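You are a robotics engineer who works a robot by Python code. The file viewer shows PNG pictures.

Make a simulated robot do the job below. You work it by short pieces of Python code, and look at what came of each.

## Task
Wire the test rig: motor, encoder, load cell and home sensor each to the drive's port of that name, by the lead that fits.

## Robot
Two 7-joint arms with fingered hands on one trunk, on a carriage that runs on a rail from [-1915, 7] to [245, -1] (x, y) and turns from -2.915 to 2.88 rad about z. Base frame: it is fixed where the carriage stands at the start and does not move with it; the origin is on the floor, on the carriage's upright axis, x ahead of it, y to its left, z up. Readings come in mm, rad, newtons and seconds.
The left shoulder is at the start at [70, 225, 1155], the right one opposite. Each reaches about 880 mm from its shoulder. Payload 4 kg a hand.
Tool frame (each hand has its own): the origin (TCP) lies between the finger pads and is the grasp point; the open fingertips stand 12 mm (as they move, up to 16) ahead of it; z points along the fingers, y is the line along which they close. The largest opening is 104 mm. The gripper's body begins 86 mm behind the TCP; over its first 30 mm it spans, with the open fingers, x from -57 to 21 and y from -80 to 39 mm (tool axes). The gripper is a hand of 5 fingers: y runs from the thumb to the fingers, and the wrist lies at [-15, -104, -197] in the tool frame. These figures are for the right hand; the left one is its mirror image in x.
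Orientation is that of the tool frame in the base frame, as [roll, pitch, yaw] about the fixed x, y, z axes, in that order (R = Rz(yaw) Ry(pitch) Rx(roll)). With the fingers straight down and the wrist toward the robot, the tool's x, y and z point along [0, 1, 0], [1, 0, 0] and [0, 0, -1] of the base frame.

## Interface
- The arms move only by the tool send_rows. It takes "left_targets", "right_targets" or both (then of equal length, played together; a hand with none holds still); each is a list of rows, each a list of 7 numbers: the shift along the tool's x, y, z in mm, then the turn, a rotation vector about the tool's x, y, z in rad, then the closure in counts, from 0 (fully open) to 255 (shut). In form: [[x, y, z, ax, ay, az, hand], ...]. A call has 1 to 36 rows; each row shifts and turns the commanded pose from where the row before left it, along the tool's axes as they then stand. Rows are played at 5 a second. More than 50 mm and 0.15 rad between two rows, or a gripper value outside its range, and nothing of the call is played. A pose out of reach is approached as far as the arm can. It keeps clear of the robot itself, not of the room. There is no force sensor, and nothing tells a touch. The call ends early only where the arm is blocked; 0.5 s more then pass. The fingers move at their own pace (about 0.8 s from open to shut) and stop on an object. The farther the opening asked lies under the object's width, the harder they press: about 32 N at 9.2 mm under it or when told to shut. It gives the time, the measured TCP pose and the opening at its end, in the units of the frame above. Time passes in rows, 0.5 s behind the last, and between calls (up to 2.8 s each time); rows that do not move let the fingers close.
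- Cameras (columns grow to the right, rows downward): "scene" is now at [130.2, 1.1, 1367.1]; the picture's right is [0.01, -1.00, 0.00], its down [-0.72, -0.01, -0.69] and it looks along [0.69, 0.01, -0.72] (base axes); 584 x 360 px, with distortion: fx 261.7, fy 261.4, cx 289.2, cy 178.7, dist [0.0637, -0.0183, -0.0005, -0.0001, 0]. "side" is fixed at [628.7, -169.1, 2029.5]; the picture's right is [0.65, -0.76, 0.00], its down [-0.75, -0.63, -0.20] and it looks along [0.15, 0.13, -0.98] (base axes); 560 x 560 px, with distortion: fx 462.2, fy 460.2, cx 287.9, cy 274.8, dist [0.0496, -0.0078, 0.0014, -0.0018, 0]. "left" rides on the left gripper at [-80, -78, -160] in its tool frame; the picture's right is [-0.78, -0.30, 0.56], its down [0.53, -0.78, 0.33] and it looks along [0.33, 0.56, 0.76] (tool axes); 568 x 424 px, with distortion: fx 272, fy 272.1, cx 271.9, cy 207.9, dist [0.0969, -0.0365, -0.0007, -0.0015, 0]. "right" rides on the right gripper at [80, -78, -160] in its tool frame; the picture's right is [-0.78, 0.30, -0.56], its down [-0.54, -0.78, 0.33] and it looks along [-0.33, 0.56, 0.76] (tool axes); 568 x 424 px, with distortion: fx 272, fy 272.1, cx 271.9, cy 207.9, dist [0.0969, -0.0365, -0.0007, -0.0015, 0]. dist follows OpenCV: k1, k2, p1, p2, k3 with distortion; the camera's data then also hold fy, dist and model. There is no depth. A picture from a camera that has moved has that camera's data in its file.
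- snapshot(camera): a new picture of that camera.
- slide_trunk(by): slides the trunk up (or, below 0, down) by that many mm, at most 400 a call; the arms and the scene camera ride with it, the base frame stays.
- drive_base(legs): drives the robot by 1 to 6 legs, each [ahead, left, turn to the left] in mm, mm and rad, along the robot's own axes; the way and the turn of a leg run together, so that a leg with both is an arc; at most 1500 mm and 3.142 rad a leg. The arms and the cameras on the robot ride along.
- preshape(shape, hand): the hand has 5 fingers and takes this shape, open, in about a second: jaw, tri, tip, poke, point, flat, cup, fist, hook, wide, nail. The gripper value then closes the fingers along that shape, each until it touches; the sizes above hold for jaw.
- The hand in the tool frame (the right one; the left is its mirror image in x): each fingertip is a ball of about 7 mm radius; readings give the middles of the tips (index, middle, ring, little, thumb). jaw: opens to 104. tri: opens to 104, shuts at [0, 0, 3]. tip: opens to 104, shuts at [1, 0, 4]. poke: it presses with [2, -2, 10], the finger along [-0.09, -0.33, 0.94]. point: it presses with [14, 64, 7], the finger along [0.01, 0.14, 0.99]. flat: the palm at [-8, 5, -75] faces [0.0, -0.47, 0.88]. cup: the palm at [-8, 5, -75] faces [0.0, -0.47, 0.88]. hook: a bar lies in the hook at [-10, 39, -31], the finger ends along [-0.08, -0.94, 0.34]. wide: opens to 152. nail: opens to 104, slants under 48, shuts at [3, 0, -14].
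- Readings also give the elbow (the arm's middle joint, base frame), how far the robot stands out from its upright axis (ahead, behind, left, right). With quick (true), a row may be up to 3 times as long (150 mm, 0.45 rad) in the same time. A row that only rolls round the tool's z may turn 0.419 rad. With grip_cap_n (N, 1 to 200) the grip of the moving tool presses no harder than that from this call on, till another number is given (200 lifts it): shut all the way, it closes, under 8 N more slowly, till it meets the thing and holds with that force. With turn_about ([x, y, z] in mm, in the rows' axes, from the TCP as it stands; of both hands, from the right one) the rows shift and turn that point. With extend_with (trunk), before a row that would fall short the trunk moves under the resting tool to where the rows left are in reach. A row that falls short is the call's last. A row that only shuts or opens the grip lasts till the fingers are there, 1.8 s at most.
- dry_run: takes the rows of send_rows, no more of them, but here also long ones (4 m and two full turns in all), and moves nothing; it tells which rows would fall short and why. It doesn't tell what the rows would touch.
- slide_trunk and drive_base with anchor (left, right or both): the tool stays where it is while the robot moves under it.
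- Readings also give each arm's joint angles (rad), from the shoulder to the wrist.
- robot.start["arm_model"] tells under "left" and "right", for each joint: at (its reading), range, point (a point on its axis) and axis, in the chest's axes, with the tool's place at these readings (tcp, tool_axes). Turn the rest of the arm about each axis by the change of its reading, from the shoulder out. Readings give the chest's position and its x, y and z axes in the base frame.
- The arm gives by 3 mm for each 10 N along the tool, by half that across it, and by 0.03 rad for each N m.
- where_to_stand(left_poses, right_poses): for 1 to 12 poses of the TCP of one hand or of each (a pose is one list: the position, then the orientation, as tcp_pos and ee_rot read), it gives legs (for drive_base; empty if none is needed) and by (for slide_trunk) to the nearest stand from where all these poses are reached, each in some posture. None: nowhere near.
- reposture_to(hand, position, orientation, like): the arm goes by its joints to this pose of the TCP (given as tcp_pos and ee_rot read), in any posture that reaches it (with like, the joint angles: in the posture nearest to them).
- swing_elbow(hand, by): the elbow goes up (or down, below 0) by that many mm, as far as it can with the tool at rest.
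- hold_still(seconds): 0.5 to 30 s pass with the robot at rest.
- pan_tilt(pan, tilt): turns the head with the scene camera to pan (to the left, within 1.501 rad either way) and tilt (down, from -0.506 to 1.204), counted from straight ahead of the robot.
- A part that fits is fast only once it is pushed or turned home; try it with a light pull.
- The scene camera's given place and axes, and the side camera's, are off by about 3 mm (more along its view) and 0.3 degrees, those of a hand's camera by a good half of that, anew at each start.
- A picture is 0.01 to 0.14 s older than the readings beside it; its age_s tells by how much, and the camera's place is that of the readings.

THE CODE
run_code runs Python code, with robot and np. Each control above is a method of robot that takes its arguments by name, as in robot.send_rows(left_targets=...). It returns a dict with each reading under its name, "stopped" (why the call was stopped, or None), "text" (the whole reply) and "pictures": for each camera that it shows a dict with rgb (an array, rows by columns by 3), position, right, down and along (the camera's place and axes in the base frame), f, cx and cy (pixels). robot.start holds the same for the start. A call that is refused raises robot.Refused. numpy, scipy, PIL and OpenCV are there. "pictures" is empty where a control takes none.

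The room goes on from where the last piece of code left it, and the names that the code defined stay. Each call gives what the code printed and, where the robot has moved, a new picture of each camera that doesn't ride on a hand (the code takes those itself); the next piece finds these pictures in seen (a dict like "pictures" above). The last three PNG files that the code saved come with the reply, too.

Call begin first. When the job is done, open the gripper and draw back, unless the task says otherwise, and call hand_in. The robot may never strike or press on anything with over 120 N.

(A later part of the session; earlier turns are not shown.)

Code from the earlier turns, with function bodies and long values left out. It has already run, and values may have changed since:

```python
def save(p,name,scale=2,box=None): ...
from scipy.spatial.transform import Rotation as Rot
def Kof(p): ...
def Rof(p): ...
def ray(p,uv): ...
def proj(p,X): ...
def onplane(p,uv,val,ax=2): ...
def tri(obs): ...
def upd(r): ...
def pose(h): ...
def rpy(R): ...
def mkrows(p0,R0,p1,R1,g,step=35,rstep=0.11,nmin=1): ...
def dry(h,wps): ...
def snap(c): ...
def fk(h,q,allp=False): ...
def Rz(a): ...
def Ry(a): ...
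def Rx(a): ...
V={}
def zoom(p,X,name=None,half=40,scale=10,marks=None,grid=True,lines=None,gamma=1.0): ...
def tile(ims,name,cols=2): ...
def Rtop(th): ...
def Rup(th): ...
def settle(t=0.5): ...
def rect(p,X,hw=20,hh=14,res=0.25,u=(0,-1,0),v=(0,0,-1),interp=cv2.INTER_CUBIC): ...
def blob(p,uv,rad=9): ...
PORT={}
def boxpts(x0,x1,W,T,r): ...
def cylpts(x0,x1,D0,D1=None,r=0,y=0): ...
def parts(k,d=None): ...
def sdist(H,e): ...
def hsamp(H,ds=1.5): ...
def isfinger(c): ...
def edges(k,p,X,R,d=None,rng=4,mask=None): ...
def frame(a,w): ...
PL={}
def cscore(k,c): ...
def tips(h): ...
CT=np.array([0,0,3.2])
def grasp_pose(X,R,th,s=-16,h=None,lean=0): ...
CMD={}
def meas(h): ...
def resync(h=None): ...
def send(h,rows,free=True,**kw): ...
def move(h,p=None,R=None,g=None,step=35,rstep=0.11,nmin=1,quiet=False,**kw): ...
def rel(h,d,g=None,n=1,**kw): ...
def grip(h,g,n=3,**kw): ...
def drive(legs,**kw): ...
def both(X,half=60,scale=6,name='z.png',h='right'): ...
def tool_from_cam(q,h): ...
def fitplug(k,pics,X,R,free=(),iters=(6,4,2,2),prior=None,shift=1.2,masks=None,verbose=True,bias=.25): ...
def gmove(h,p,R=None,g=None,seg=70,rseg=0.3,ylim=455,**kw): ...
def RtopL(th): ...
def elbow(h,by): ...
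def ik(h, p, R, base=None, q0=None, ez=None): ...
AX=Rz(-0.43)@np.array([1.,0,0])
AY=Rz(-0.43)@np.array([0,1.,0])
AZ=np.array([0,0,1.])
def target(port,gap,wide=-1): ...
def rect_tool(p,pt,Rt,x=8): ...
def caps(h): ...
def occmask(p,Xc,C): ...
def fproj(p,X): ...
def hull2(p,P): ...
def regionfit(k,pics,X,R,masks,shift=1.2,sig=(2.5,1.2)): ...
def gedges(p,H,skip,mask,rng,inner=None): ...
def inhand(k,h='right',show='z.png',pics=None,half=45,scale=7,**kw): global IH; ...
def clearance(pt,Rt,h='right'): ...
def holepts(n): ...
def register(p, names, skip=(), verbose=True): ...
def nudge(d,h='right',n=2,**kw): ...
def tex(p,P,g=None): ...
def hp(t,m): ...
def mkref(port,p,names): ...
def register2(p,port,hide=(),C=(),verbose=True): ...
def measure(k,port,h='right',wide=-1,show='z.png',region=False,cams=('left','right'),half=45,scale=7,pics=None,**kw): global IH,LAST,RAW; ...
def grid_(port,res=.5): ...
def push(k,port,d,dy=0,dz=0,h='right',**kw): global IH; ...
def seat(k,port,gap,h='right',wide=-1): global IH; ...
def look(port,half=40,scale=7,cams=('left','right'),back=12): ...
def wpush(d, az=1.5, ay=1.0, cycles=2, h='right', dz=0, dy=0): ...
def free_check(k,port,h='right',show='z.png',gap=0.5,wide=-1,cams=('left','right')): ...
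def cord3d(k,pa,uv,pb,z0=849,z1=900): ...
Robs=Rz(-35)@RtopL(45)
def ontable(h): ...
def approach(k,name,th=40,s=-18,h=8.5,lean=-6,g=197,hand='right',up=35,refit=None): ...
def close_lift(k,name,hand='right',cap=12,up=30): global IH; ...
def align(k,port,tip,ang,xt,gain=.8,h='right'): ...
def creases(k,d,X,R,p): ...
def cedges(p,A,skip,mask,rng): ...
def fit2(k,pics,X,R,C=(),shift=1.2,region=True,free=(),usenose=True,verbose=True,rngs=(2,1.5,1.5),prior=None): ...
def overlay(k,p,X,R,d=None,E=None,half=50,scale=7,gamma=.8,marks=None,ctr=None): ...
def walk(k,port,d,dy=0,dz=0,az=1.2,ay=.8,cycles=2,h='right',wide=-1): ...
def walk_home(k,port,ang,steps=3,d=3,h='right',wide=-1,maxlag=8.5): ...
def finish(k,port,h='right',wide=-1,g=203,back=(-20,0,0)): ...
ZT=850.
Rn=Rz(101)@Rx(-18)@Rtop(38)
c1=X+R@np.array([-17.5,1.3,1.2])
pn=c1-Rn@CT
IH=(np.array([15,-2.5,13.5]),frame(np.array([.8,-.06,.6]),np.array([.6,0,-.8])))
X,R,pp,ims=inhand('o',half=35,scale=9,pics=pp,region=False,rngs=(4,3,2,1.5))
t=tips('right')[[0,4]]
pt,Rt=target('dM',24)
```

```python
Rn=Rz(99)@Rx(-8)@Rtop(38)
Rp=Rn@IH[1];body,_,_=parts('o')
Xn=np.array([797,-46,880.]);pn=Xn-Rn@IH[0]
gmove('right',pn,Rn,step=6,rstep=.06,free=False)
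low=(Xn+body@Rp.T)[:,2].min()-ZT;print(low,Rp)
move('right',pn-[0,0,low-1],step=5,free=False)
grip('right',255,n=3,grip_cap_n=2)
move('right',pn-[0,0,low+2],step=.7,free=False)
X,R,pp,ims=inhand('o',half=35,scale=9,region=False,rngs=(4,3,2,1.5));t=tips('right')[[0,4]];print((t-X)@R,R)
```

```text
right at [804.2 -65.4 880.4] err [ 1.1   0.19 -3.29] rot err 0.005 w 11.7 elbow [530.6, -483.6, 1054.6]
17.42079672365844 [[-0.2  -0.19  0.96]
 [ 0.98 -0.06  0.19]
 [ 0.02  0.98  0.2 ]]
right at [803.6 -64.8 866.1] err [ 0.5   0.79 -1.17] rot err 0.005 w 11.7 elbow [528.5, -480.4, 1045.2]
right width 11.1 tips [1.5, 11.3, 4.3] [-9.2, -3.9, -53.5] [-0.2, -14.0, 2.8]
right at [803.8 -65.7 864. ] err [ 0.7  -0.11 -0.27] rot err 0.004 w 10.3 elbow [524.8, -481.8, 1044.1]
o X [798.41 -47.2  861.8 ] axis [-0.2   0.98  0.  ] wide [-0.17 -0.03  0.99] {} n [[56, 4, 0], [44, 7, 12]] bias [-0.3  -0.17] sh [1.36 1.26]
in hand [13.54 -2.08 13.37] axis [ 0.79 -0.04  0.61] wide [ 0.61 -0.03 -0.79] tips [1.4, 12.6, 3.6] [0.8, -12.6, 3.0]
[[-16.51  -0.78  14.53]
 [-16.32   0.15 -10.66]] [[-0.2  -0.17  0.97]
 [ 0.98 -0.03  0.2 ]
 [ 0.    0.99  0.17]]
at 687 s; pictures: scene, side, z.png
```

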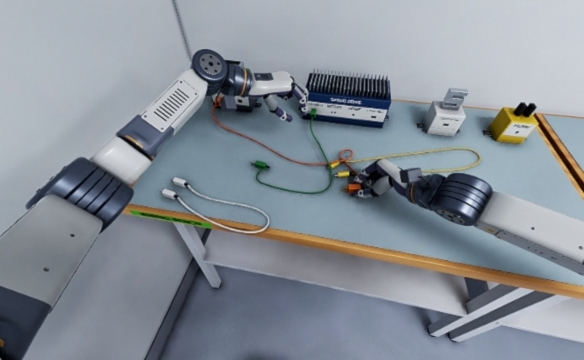

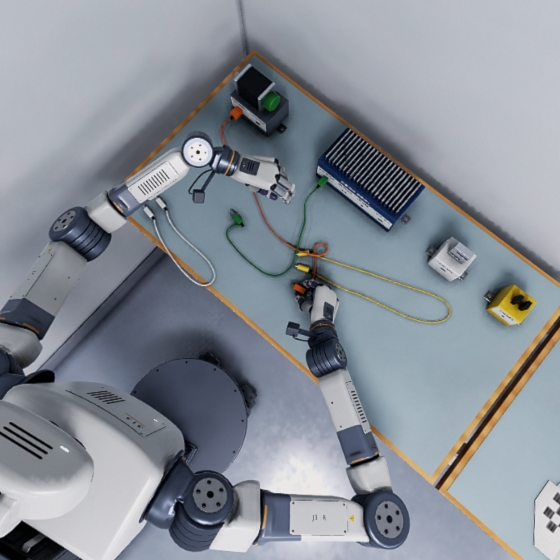

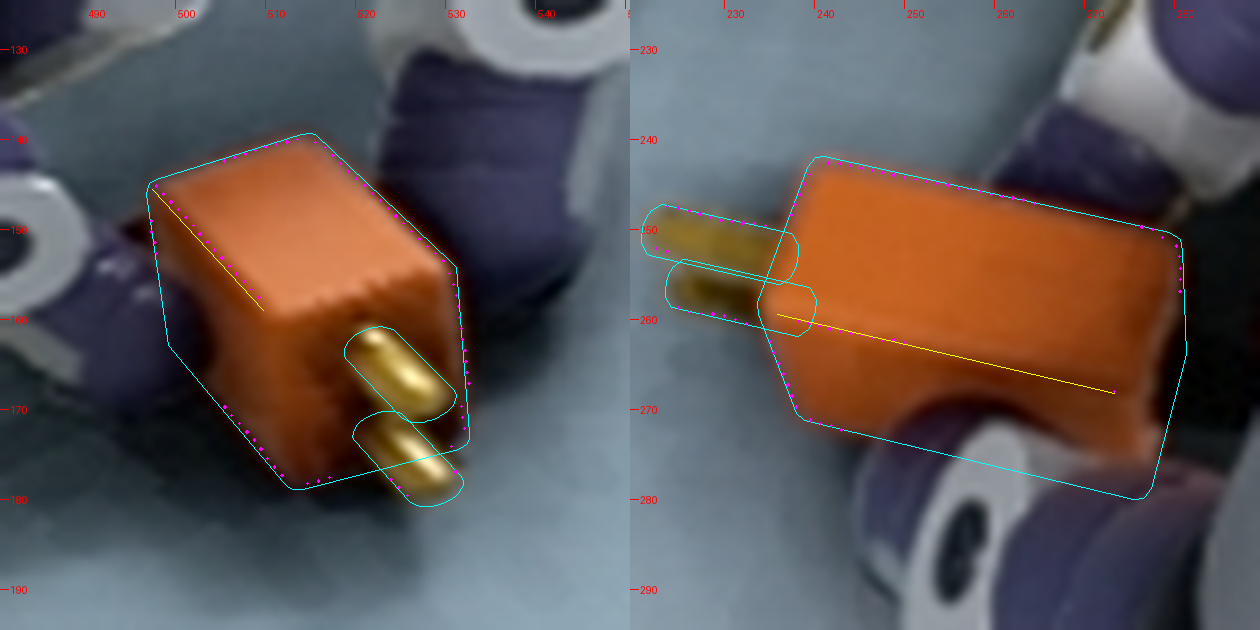

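```python
move('right',CMD['right'][0]+np.array([.98,.2,0])*3+[0,0,-1.3],step=.6,free=False)
X,R,pp,ims=inhand('o',half=35,scale=9,region=False,rngs=(4,3,2,1.5));t=tips('right')[[0,4]];print((t-X)@R,R,t[:,2]-ZT)
pt,Rt=target('dM',24);print(clearance(pt,Rt))
```

```text
right at [805.8 -64.7 863.1] err [-0.24  0.29  0.13] rot err 0.005 w 9.4 elbow [526.8, -477.2, 1043.7]
o X [801.44 -45.22 861.68] axis [-0.16  0.99  0.  ] wide [-0.06 -0.01  1.  ] {} n [[36, 5, 0], [41, 7, 12]] bias [-0.2  -0.21] sh [1.47 1.49]
in hand [15.3  -1.62 13.32] axis [ 0.79 -0.01  0.61] wide [ 0.61  0.07 -0.79] tips [1.4, 12.6, 3.6] [2.1, -14.1, 2.7]
[[-16.7    0.42  13.94]
 [-16.52  -0.33 -12.78]] [[-0.16 -0.06  0.98]
 [ 0.99 -0.01  0.16]
 [ 0.    1.    0.07]] [12.97 10.47]
5.9919020781300105
at 690 s; pictures: scene, side, z.png
```

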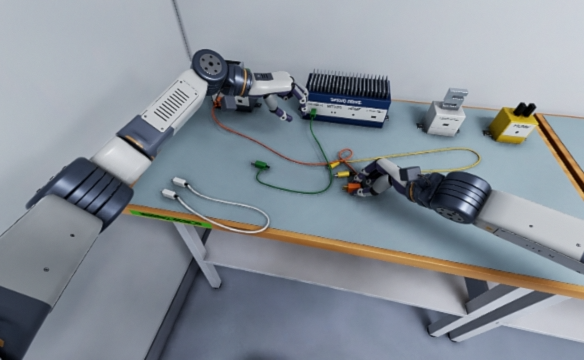

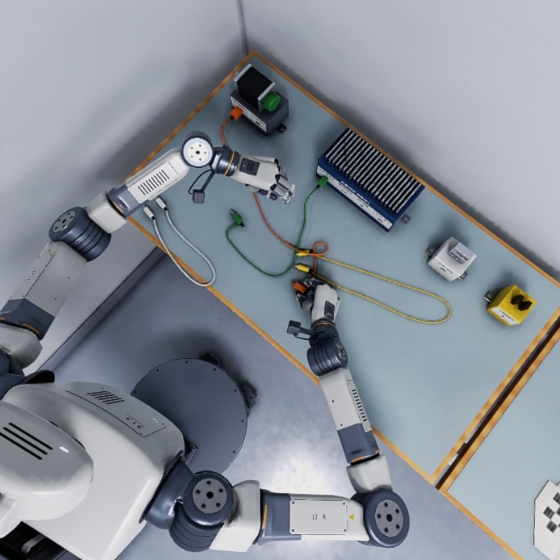

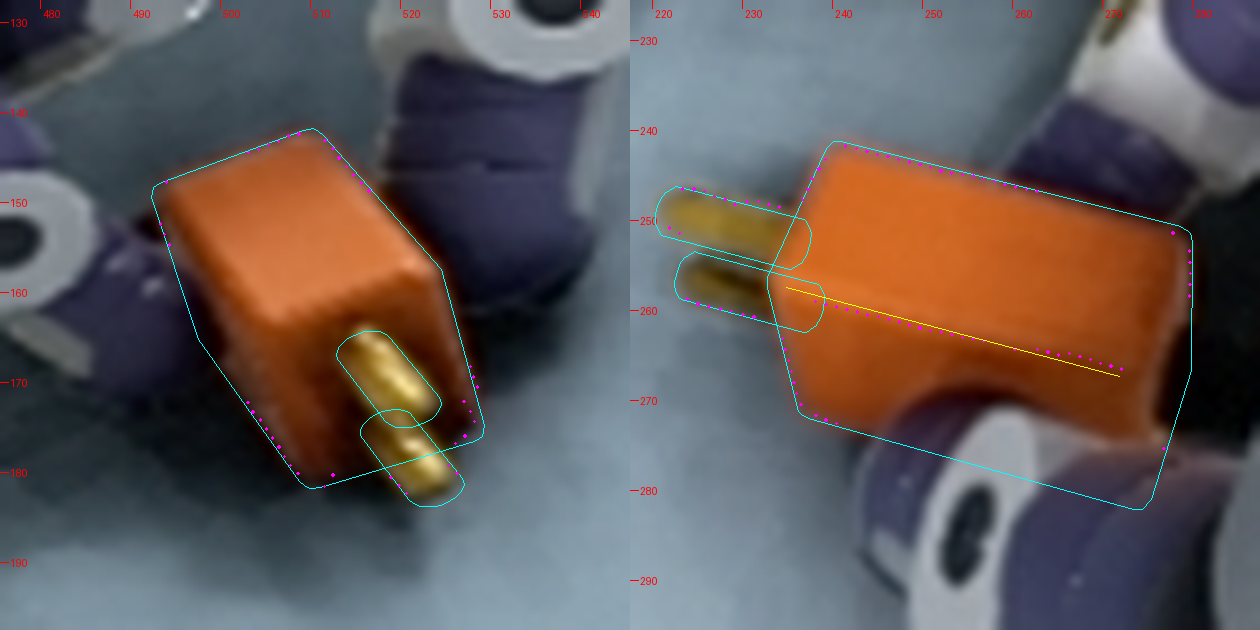

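```python
move('right',CMD['right'][0]+np.array([.98,.2,0])*1.3+[0,0,-.3],step=.5,free=False)
grip('right',255,n=4,grip_cap_n=12)
rel('right',(0,0,30),step=8)
X,R,pp,ims=inhand('o',half=35,scale=9,region=False,rngs=(4,3,2,1.5));t=tips('right')[[0,4]];print((t-X)@R,R,t[:,2]-ZT)
pt,Rt=target('dM',24);print(clearance(pt,Rt))
```

```text
right at [805.9 -64.9 863.1] err [-1.41 -0.17  0.43] rot err 0.005 w 8.9 elbow [526.8, -477.2, 1043.7]
right width 9.2 tips [2.3, 10.8, 4.7] [-8.2, -3.4, -57.7] [1.8, -13.1, 2.8]
right at [807.3 -64.7 892.6] err [-0.01  0.03 -0.07] rot err 0.004 w 8.6 elbow [531.3, -481.5, 1057.7]
o X [801.24 -46.16 891.28] axis [-0.17  0.98  0.05] wide [-0.11 -0.07  0.99] {} n [[64, 0, 0], [29, 9, 2]] bias [-0.14 -0.21] sh [1.   1.02]
in hand [14.62 -3.25 12.61] axis [ 0.82 -0.01  0.57] wide [ 0.57  0.02 -0.82] tips [1.2, 11.3, 4.1] [-0.3, -13.7, 1.9]
[[-16.11  -0.55  14.69]
 [-18.41   0.06 -10.34]] [[-0.17 -0.11  0.98]
 [ 0.98 -0.07  0.16]
 [ 0.05  0.99  0.12]] [41.68 39.06]
0.8430607930827136
at 693 s; pictures: scene, side, z.png
```

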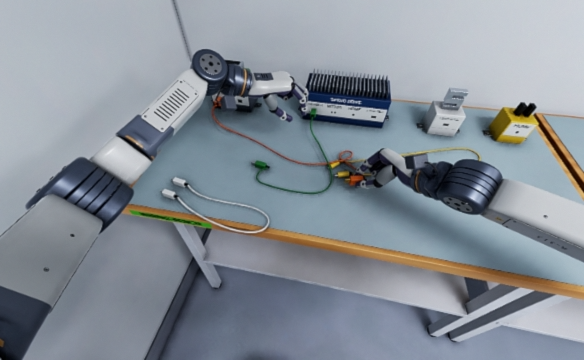

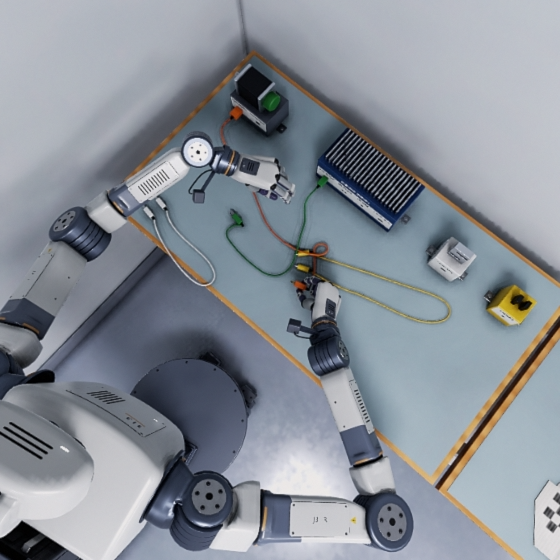

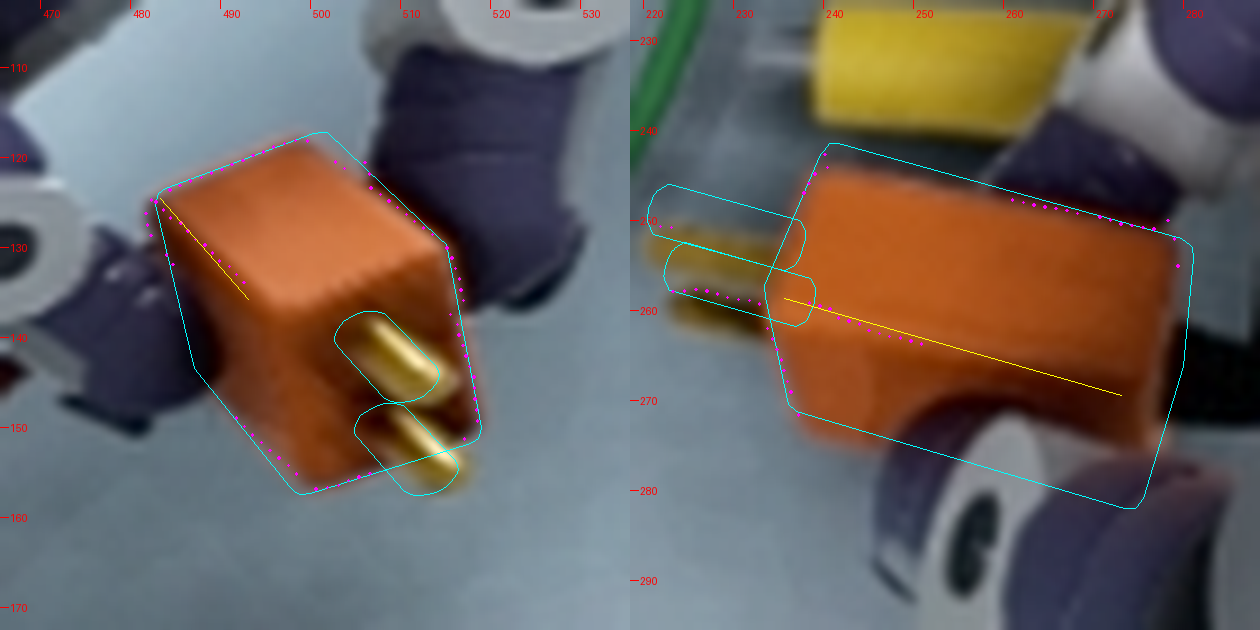

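```python
IH=(np.array([14.3,-4,13.5]),frame(np.array([.8,-.08,.6]),np.array([.6,.05,-.8])))
X,R,pp,ims=inhand('o',half=35,scale=9,pics=pp,region=False,rngs=(3,2,1.5),show=None)
gmove('left',[1000,150,1010],Robs,rseg=.2)
gmove('left',[1020,140,985],Robs)
pt,Rt=target('dM',40);print(clearance(pt,Rt))
p0,R0=CMD['right'];w=Rot.from_matrix(R0.T@Rt).as_rotvec()
gmove('right',[880,-45,965],R0@Rot.from_rotvec(w*.45).as_matrix(),rseg=.2)
gmove('right',pt+[-25,0,45],Rt,rseg=.2)
settle();V['l']=snap('left');V['r']=snap('right');save(V['l'],'a.png',2);save(V['r'],'b.png',2)
```

```text
o X [800.61 -46.89 889.37] axis [-0.24  0.97  0.  ] wide [-0.13 -0.03  0.99] {} n [[64, 3, 0], [55, 8, 12]] bias [-0.42 -0.29] sh [1.74 1.73]
in hand [13.03 -4.24 13.64] axis [ 0.79 -0.08  0.6 ] wide [ 0.61  0.01 -0.79] tips [1.2, 11.3, 4.1] [-0.3, -13.7, 1.9]
left at [1000.8  149.3 1010.8] err [ 0.8 -0.7  0.8] rot err 0.005 w 22.2 elbow [566.7, 292.0, 999.1]
left at [1020.5  140.6  985.9] err [0.5 0.6 0.9] rot err 0.007 w 22.2 elbow [572.1, 279.3, 1000.9]
5.159457250164451
right at [880.3 -46.1 965. ] err [ 0.3 -1.1  0. ] rot err 0.004 w 8.5 elbow [571.9, -445.7, 1038.6]
right at [985.4  13.  935.3] err [ 0.01 -0.76  0.49] rot err 0.004 w 7.8 elbow [620.9, -338.6, 988.6]
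at 716 s; pictures: scene, side, a.png, b.png
```

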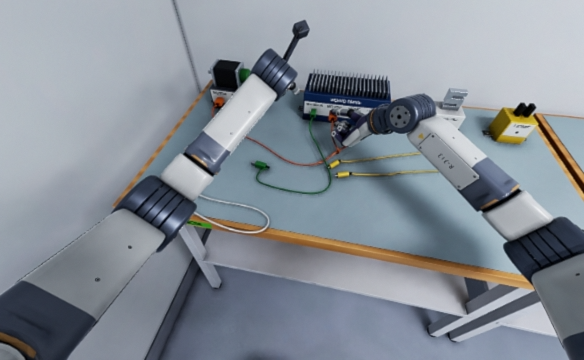

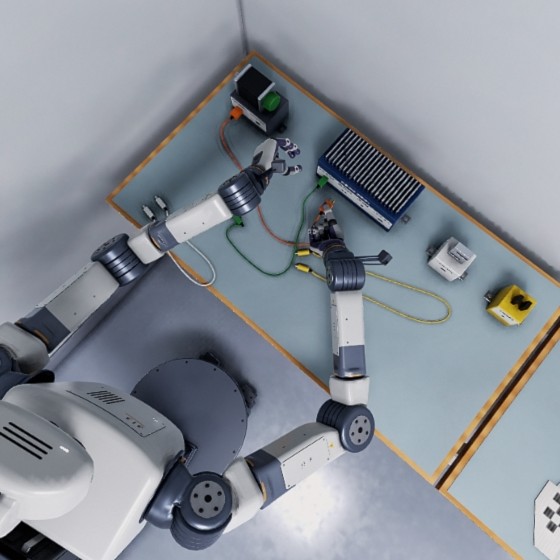

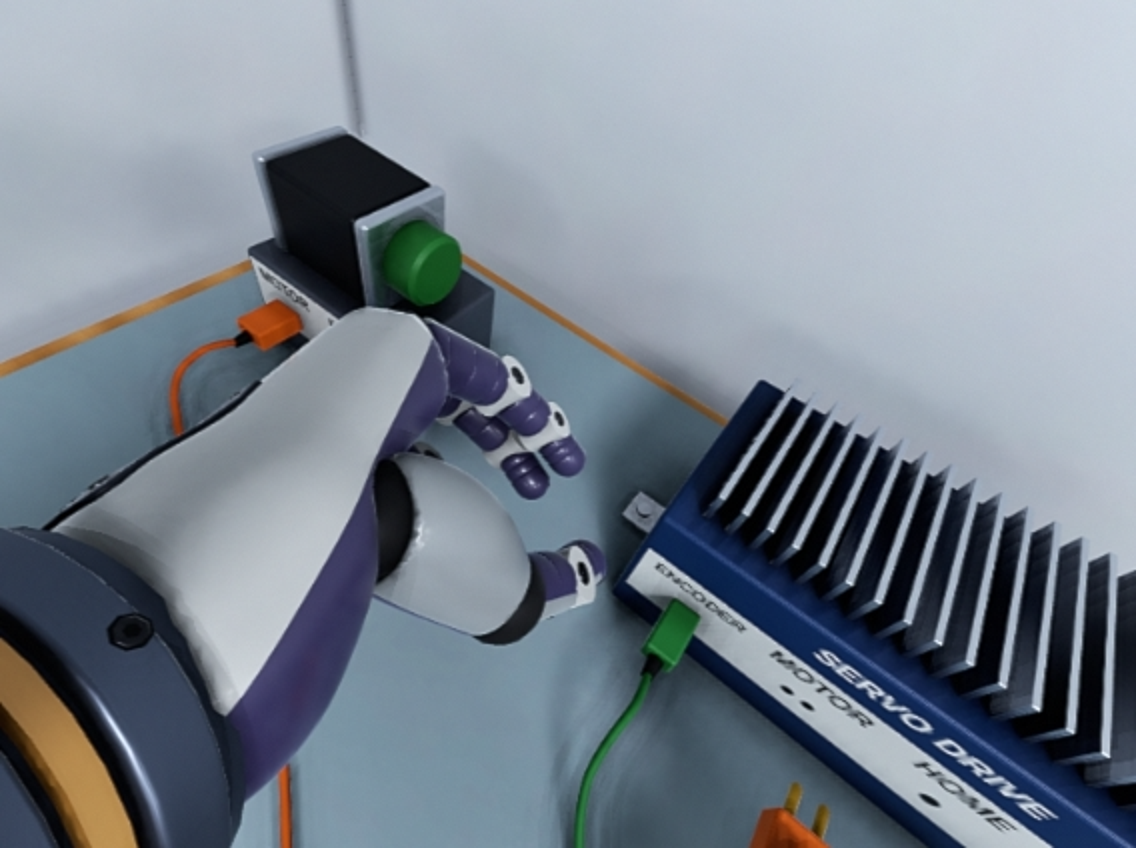

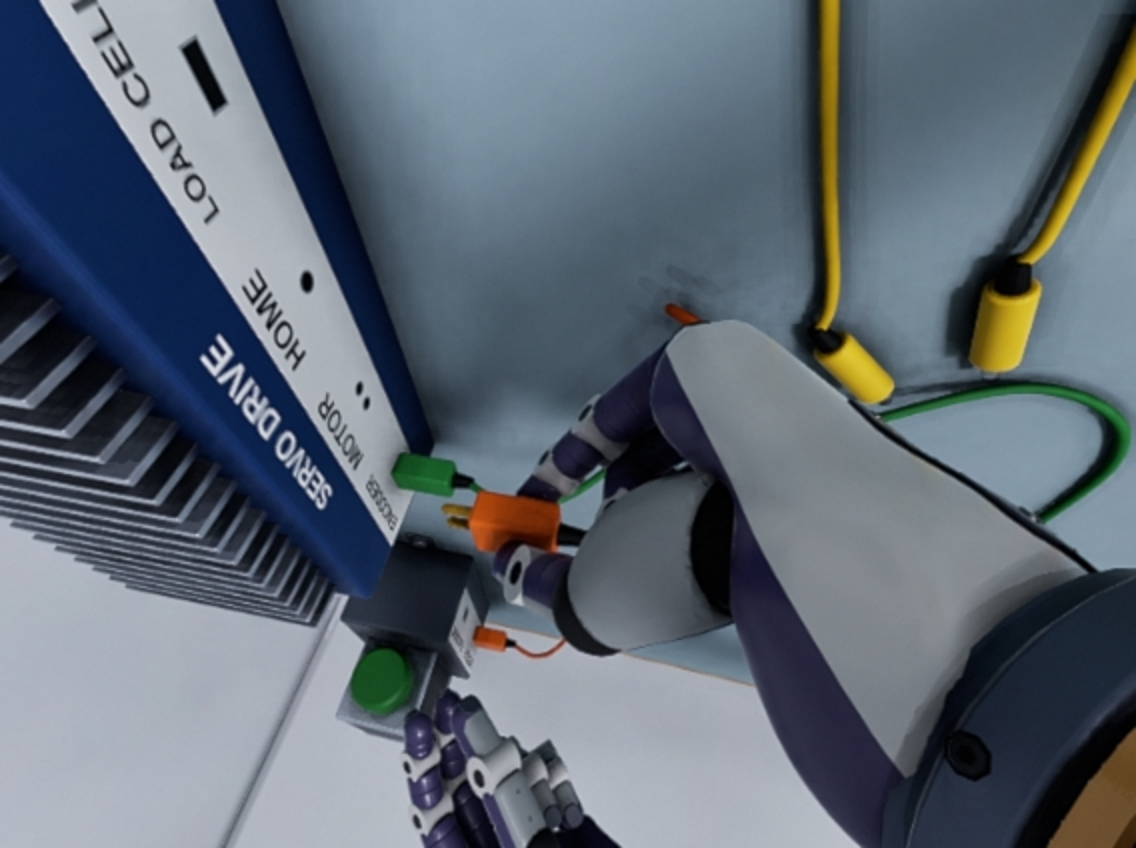

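```python
elbow('right',35)
gmove('left',[1005,125,975],Robs)
gmove('right',pt+[0,0,22],Rt,step=12)
X,R,pp,ims=inhand('o',half=35,scale=9,region=True)
pt,Rt=target('dM',24);print(clearance(pt,Rt))
save(pp[0],'a.png',2);zoom(snap('scene'),[930,0,880],'b.png',half=50,scale=8);
```

```text
right [633.2, -357.8, 1025.5] [1.056, 0.672, -1.07, 1.44, -1.857, 0.801, -0.089]
left at [1004.7  126.4  975.1] err [-0.3  1.4  0.1] rot err 0.003 w 22.2 elbow [563.3, 276.9, 989.1]
right at [1010.7   13.1  911.2] err [ 0.31 -0.66 -0.61] rot err 0.003 w 7.3 elbow [637.9, -336.8, 1022.9]
o X [1033.8    17.98  911.13] axis [1.   0.02 0.01] wide [ 0.02 -1.   -0.01] {} n [[62, 13, 13], [40, 7, 12]] bias [-0.05 -0.13] sh [2.23 2.22]
in hand [15.78 -1.36 17.72] axis [ 0.77 -0.09  0.63] wide [ 0.63  0.01 -0.77] tips [0.5, 10.6, 5.5] [0.0, -12.8, 2.8]
9.714042464100203
at 719 s; pictures: scene, side, z.png, a.png, b.png
```

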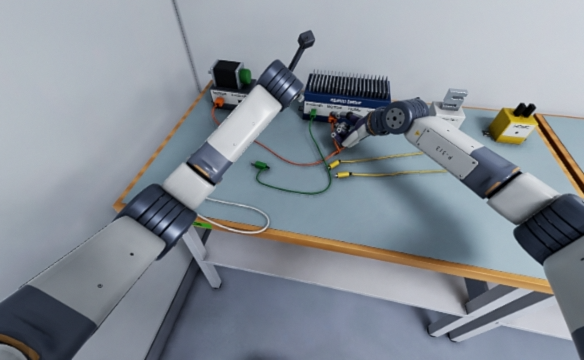

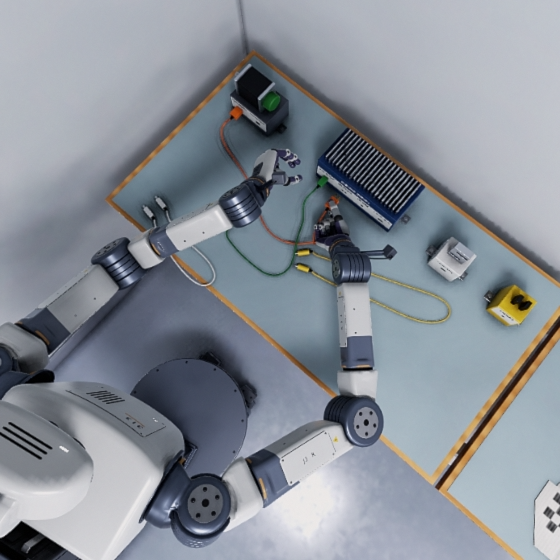

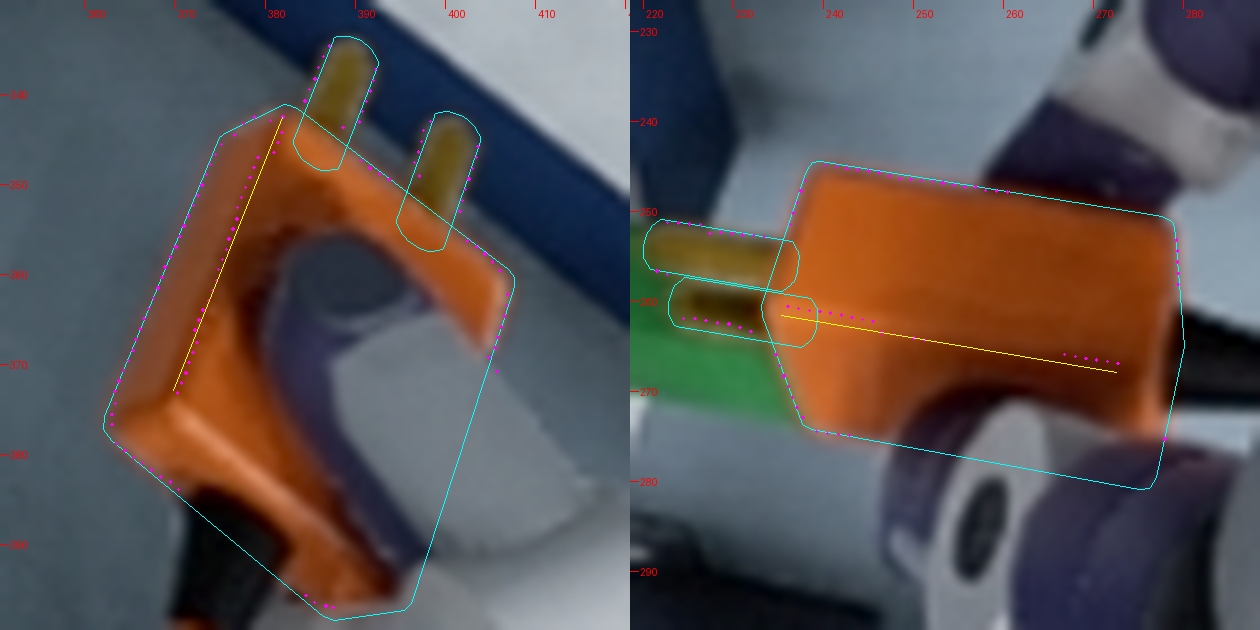

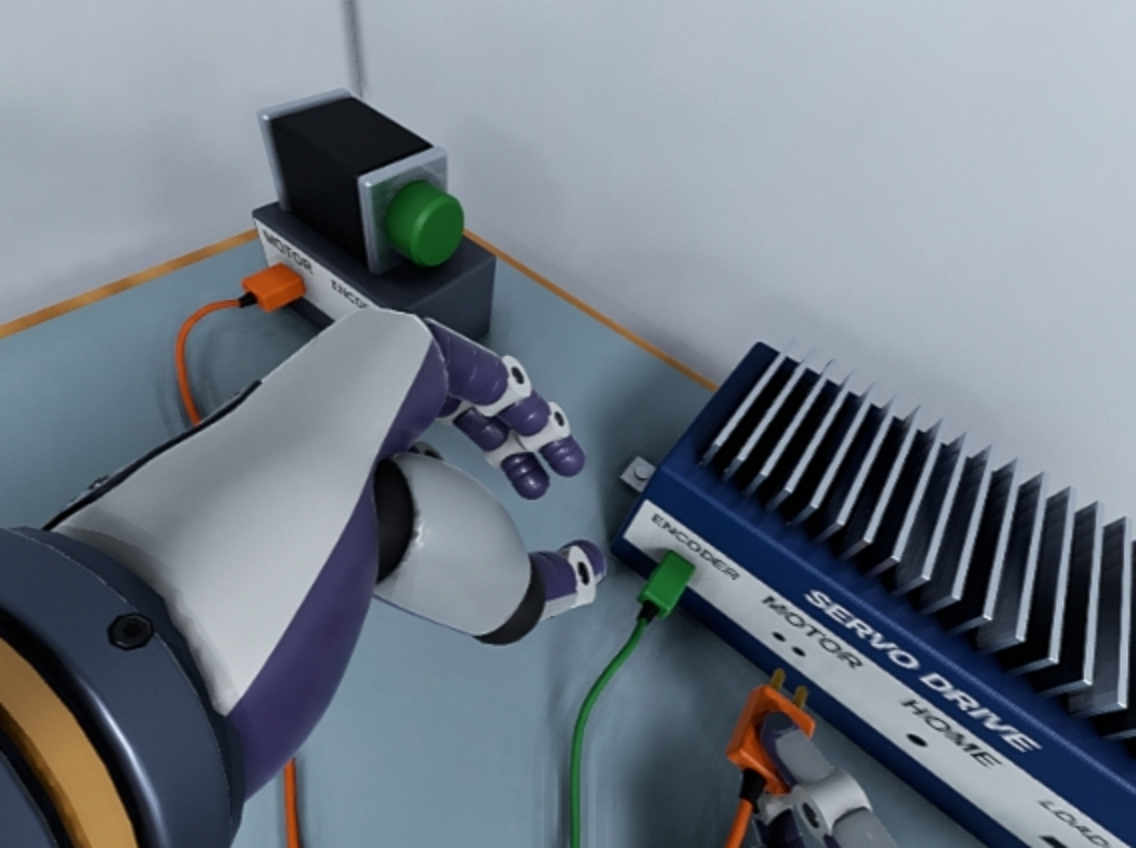

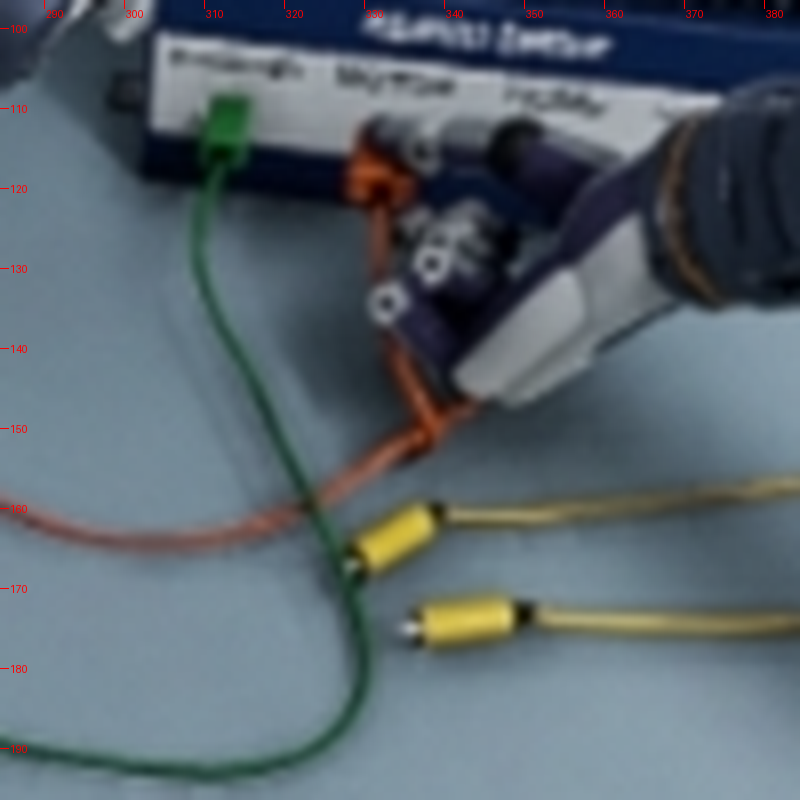

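```python
gmove('right',pt+[0,0,1],Rt,step=5,free=False)
tip,ang,ims=measure('o','dM',half=40,scale=8)
align('o','dM',tip,ang,-5)
tip,ang,ims2=measure('o','dM',half=40,scale=8)
tile(ims+ims2,'z.png')
```

```text
right at [1021.3   12.3  895.5] err [-0.55 -0.59  1.18] rot err 0.005 w 7.3 elbow [639.7, -327.7, 1016.3]
 reg [-2.45 -2.2  -0.73] ncc 0.97 seen 1.00
 reg [ 0.93  1.78 -0.45] ncc 0.92 seen 1.00
TIP off port (x,y,z) [-14.07   1.52  -0.21] gap 25.9 roll,pitch,yaw [-0.12  8.14  1.87] IH [13.53 -1.69 17.34] tips [0.5, 10.6, 5.5] [0.0, -12.8, 2.8] n [53, 36]
clear -0.1
 reg [-2.3  -2.29 -0.89] ncc 0.95 seen 0.92
 reg [ 1.04  1.89 -0.93] ncc 0.90 seen 0.87
TIP off port (x,y,z) [-5.1  -0.04  0.14] gap 17.1 roll,pitch,yaw [ 0.29  2.95 -1.23] IH [13.28 -2.11 17.51] tips [0.8, 10.0, 4.0] [0.0, -12.8, 2.8] n [52, 42]
at 723 s; pictures: scene, side, z.png
```

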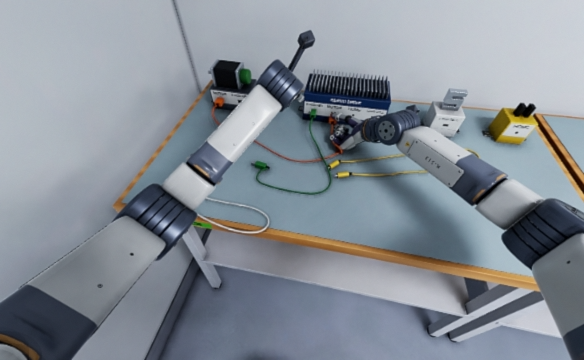

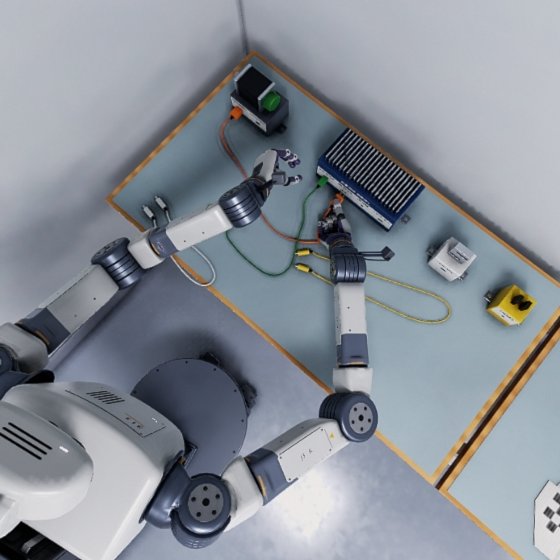

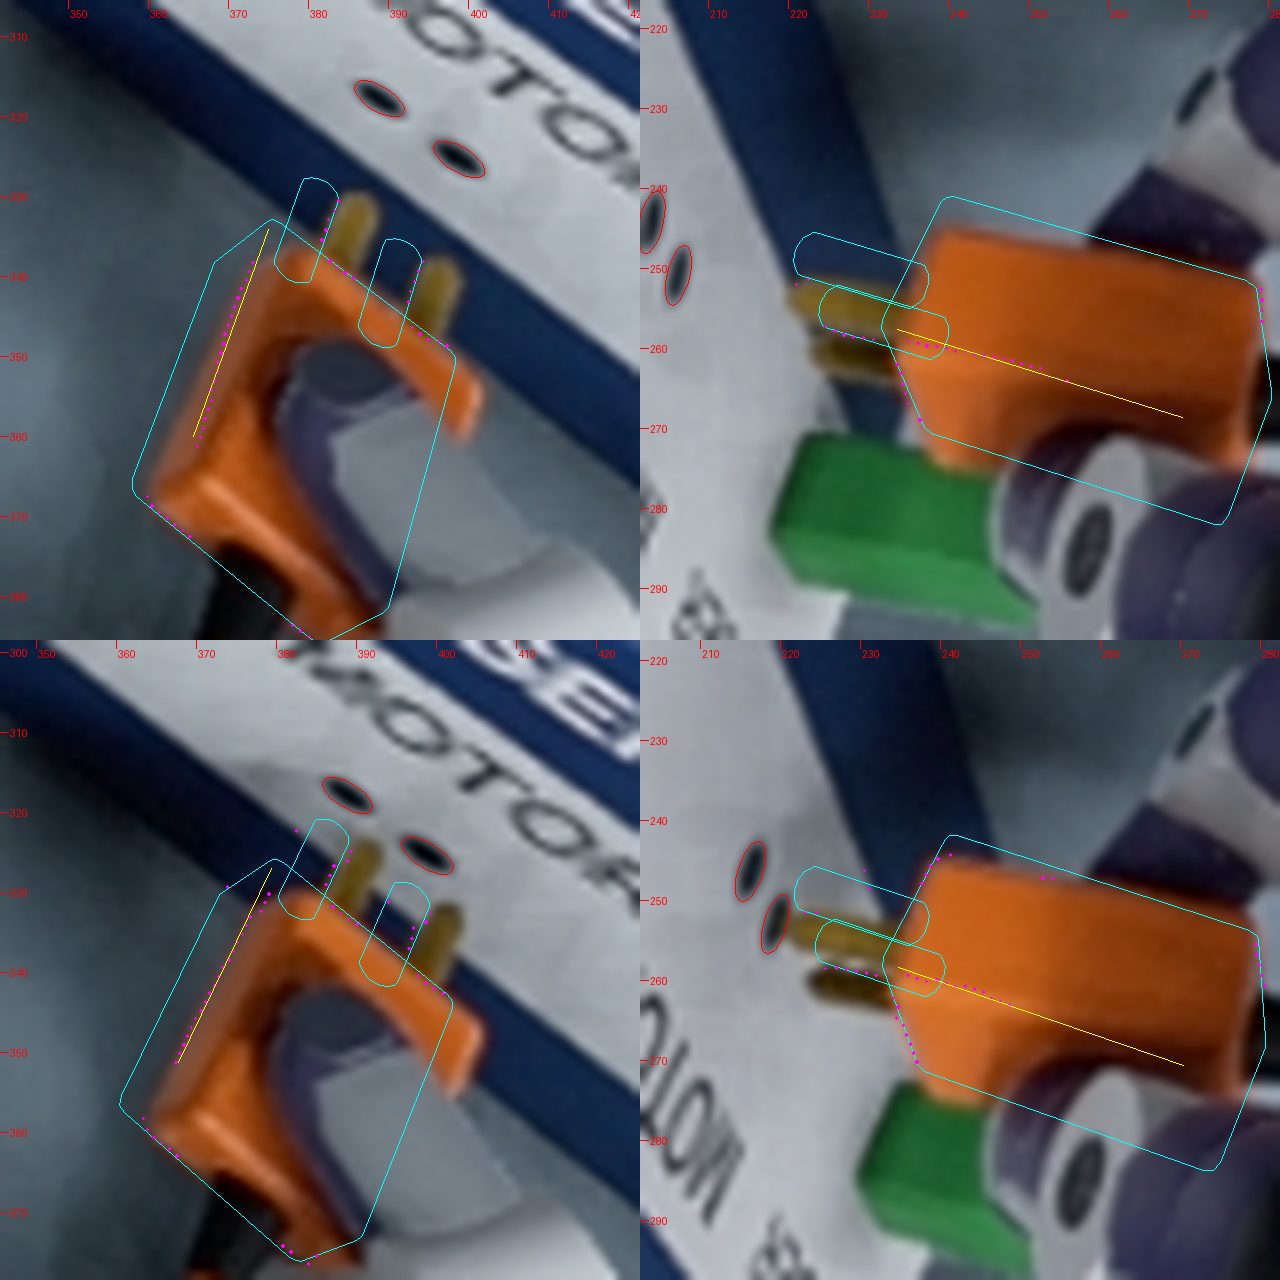

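```python
def align(k,port,tip,ang,xt,gain=.8,h='right',minclear=2.5):
    B=np.c_[AX,AY,AZ];pt,Rt=CMD[h];T=PORT[port]+B@tip;dR=Rot.from_rotvec(-np.radians(ang)*gain).as_matrix()
    Tn=PORT[port]+AX*xt;pn=Tn+dR@(pt-T);c=clearance(pn,dR@Rt,h);print('clear %.1f'%c)
    if c<minclear: raise RuntimeError('clearance')
    move(h,pn,dR@Rt,step=3,rstep=.03,free=False,quiet=True)
move('right',pt+[0,0,1],Rt,step=3,rstep=.03,free=False)
IH=(np.array([15.78,-3,15.72]),frame(np.array([.77,-.09,.63]),np.array([.63,.01,-.77])))
tip,ang,ims=measure('o','dM',half=40,scale=8,region=True)
```

```text
right at [1021.3   12.5  894.3] err [-0.55 -0.39 -0.02] rot err 0.004 w 7.0 elbow [640.5, -327.4, 1016.9]
 reg [-2.41 -2.24 -0.76] ncc 0.97 seen 1.00
 reg [ 0.06  2.05 -0.61] ncc 0.92 seen 1.00
TIP off port (x,y,z) [-14.33  -1.06   5.52] gap 26.3 roll,pitch,yaw [-2.05  0.31  0.05] IH [14.36 -5.7  15.12] tips [1.7, 11.2, 4.5] [0.8, -14.2, 2.9] n [106, 77]
at 725 s; pictures: scene, side, z.png
```

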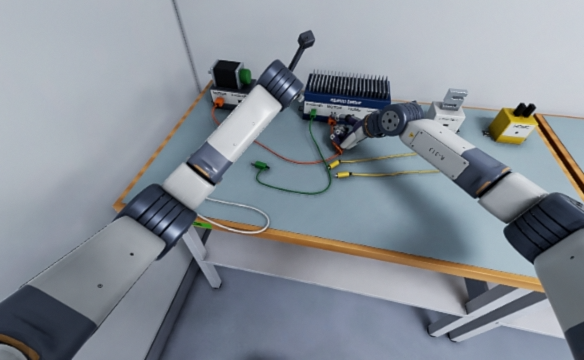

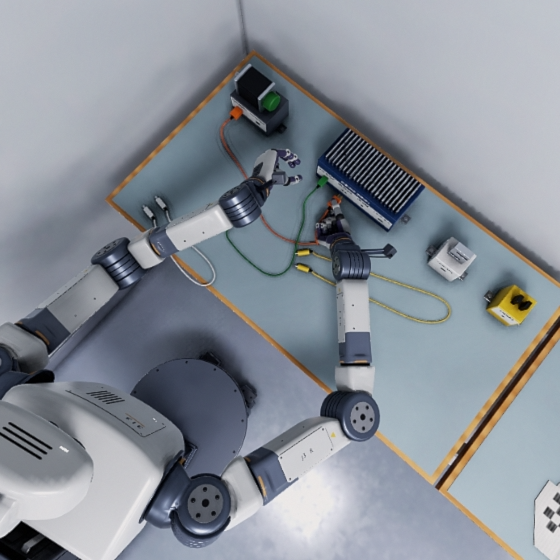

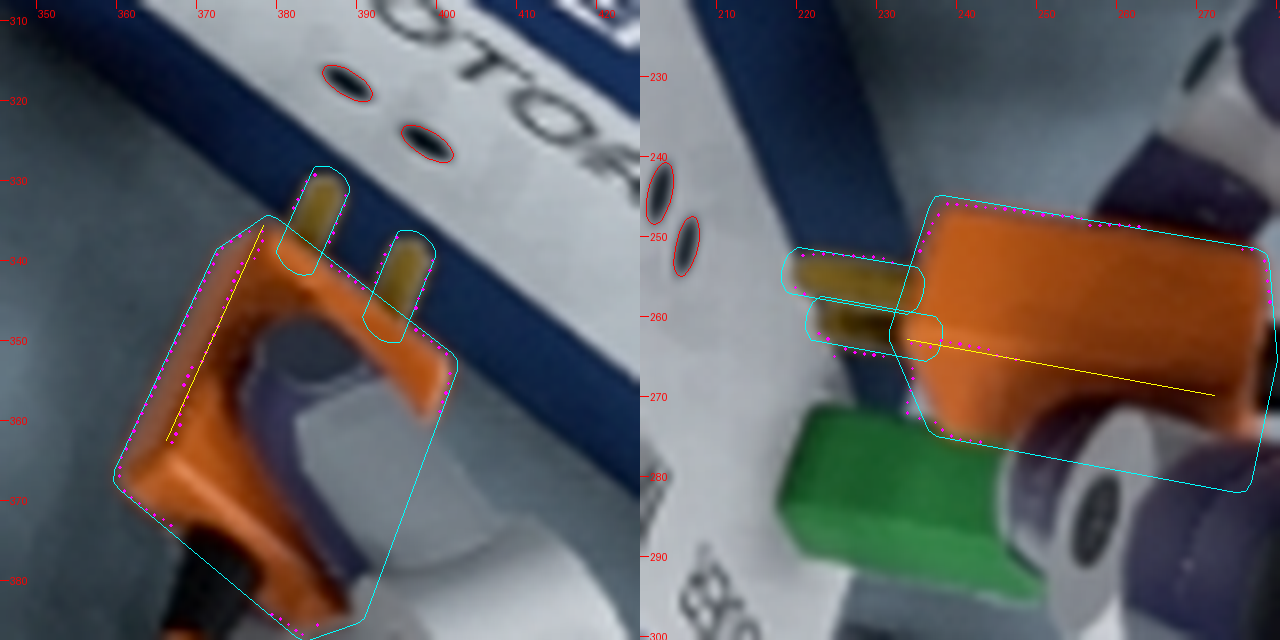

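```python
align('o','dM',tip,ang,-6)
tip,ang,ims=measure('o','dM',half=40,scale=8,region=True)
align('o','dM',tip,ang,-3,gain=.6)
tip,ang,ims2=measure('o','dM',half=40,scale=8,region=True)
tile(ims+ims2,'z.png')
```

```text
clear 3.1
 reg [-2.41 -2.25 -0.77] ncc 0.97 seen 0.94
 reg [-0.36  1.76 -0.5 ] ncc 0.89 seen 0.91
TIP off port (x,y,z) [-5.84  0.83 -0.5 ] gap 17.8 roll,pitch,yaw [-0.48 -0.17  0.75] IH [14.1  -5.16 15.76] tips [1.7, 11.2, 4.5] [0.8, -14.2, 2.9] n [95, 80]
clear 3.5
 reg [-2.4  -2.26 -0.78] ncc 0.92 seen 0.88
 reg [ 0.52  2.42 -0.3 ] ncc 0.83 seen 0.84
TIP off port (x,y,z) [-2.83 -0.83  0.04] gap 14.8 roll,pitch,yaw [ 0.26 -0.2  -0.23] IH [14.69 -5.2  15.32] tips [1.7, 11.2, 4.5] [0.8, -14.2, 2.9] n [93, 80]
at 727 s; pictures: scene, side, z.png
```

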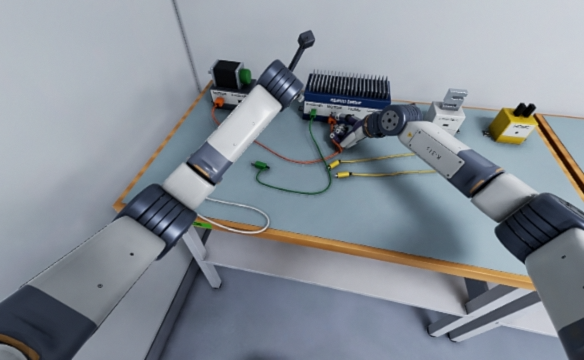

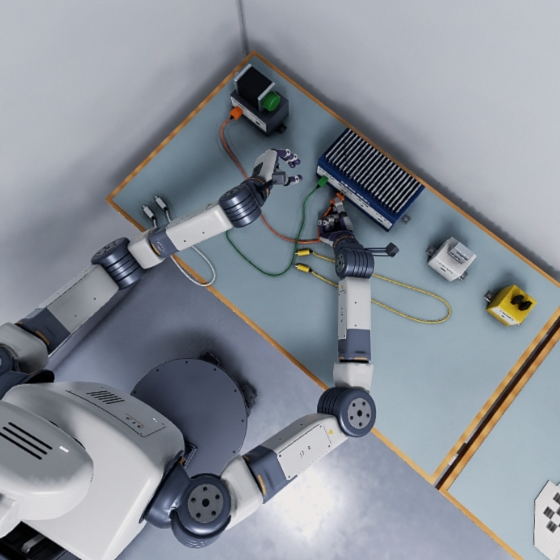

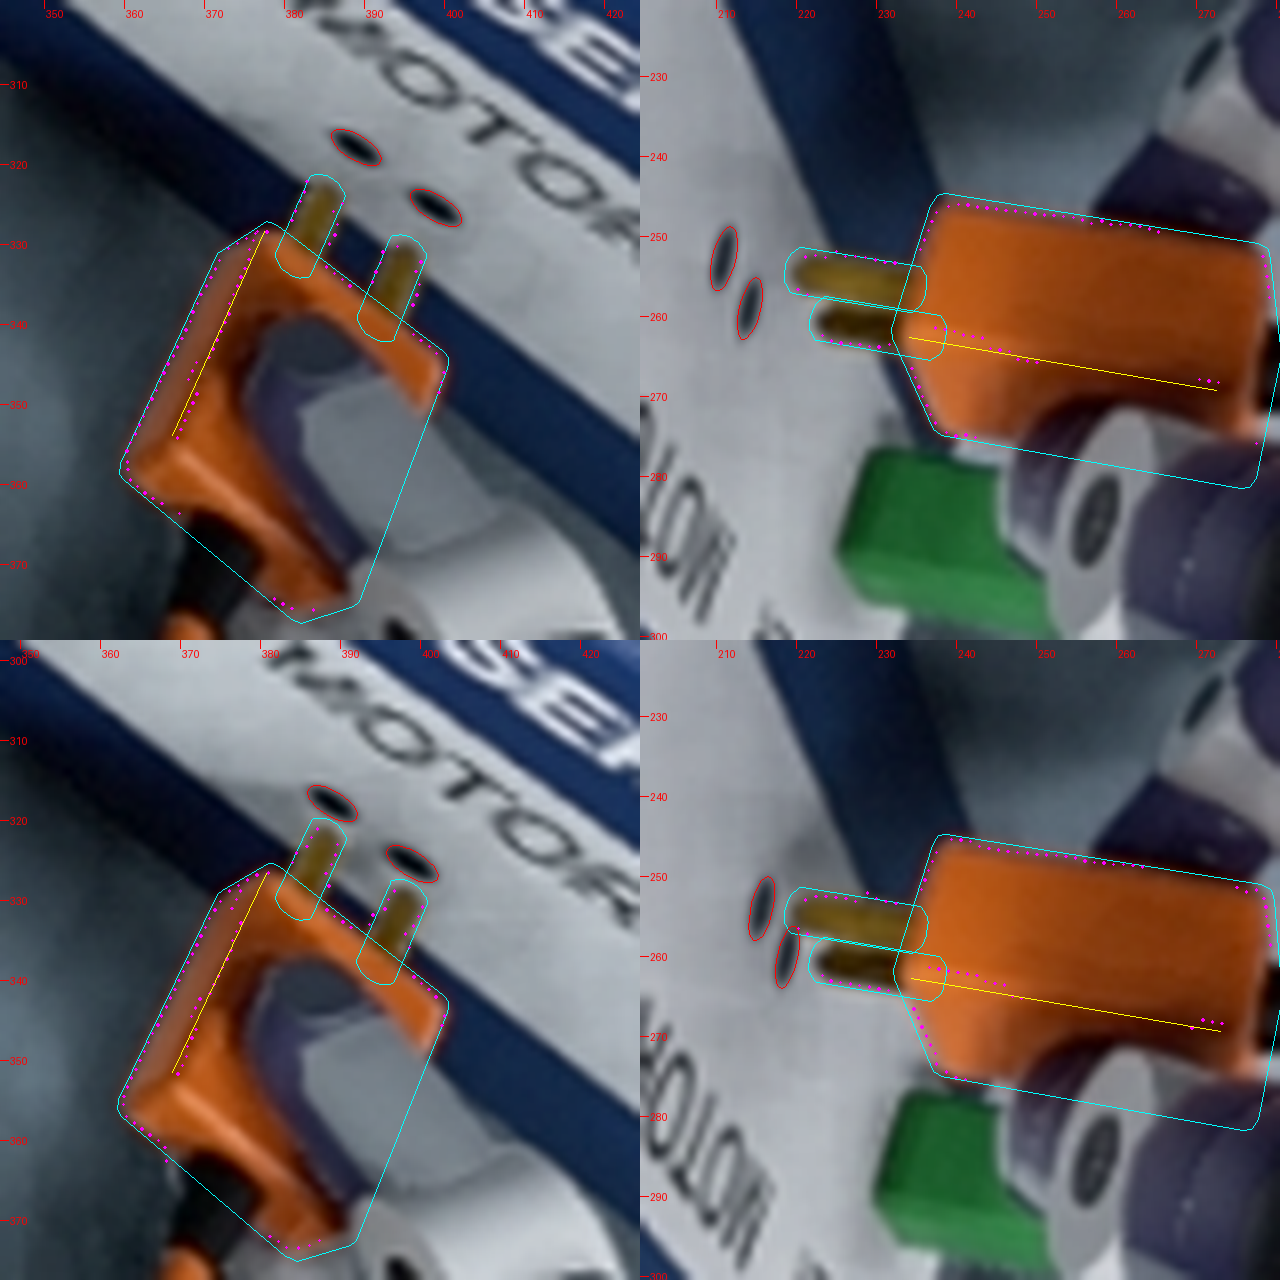

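```python
nudge((2,.5,0.1),quiet=True)
wpush(8,az=.4,ay=.4,cycles=1)
seat('o','dM',6)
tip,ang,ims=measure('o','dM',half=40,scale=8,region=True,usenose=False)
```

```text
lag [-0.71  0.03 -0.13] [1.4, 11.3, 4.6] [-1.0, -11.8, 3.1]
 reg [-2.65 -2.03 -0.53] ncc 0.90 seen 0.68
 reg [ 0.73  2.91 -0.74] ncc 0.78 seen 0.64
TIP off port (x,y,z) [ 3.96 -0.02 -0.79] gap 8.0 roll,pitch,yaw [ 0.8   0.47 -2.61] IH [11.79 -4.12 13.94] tips [1.4, 11.3, 4.6] [-2.2, -12.5, 3.2] n [73, 58]
at 730 s; pictures: scene, side, z.png
```

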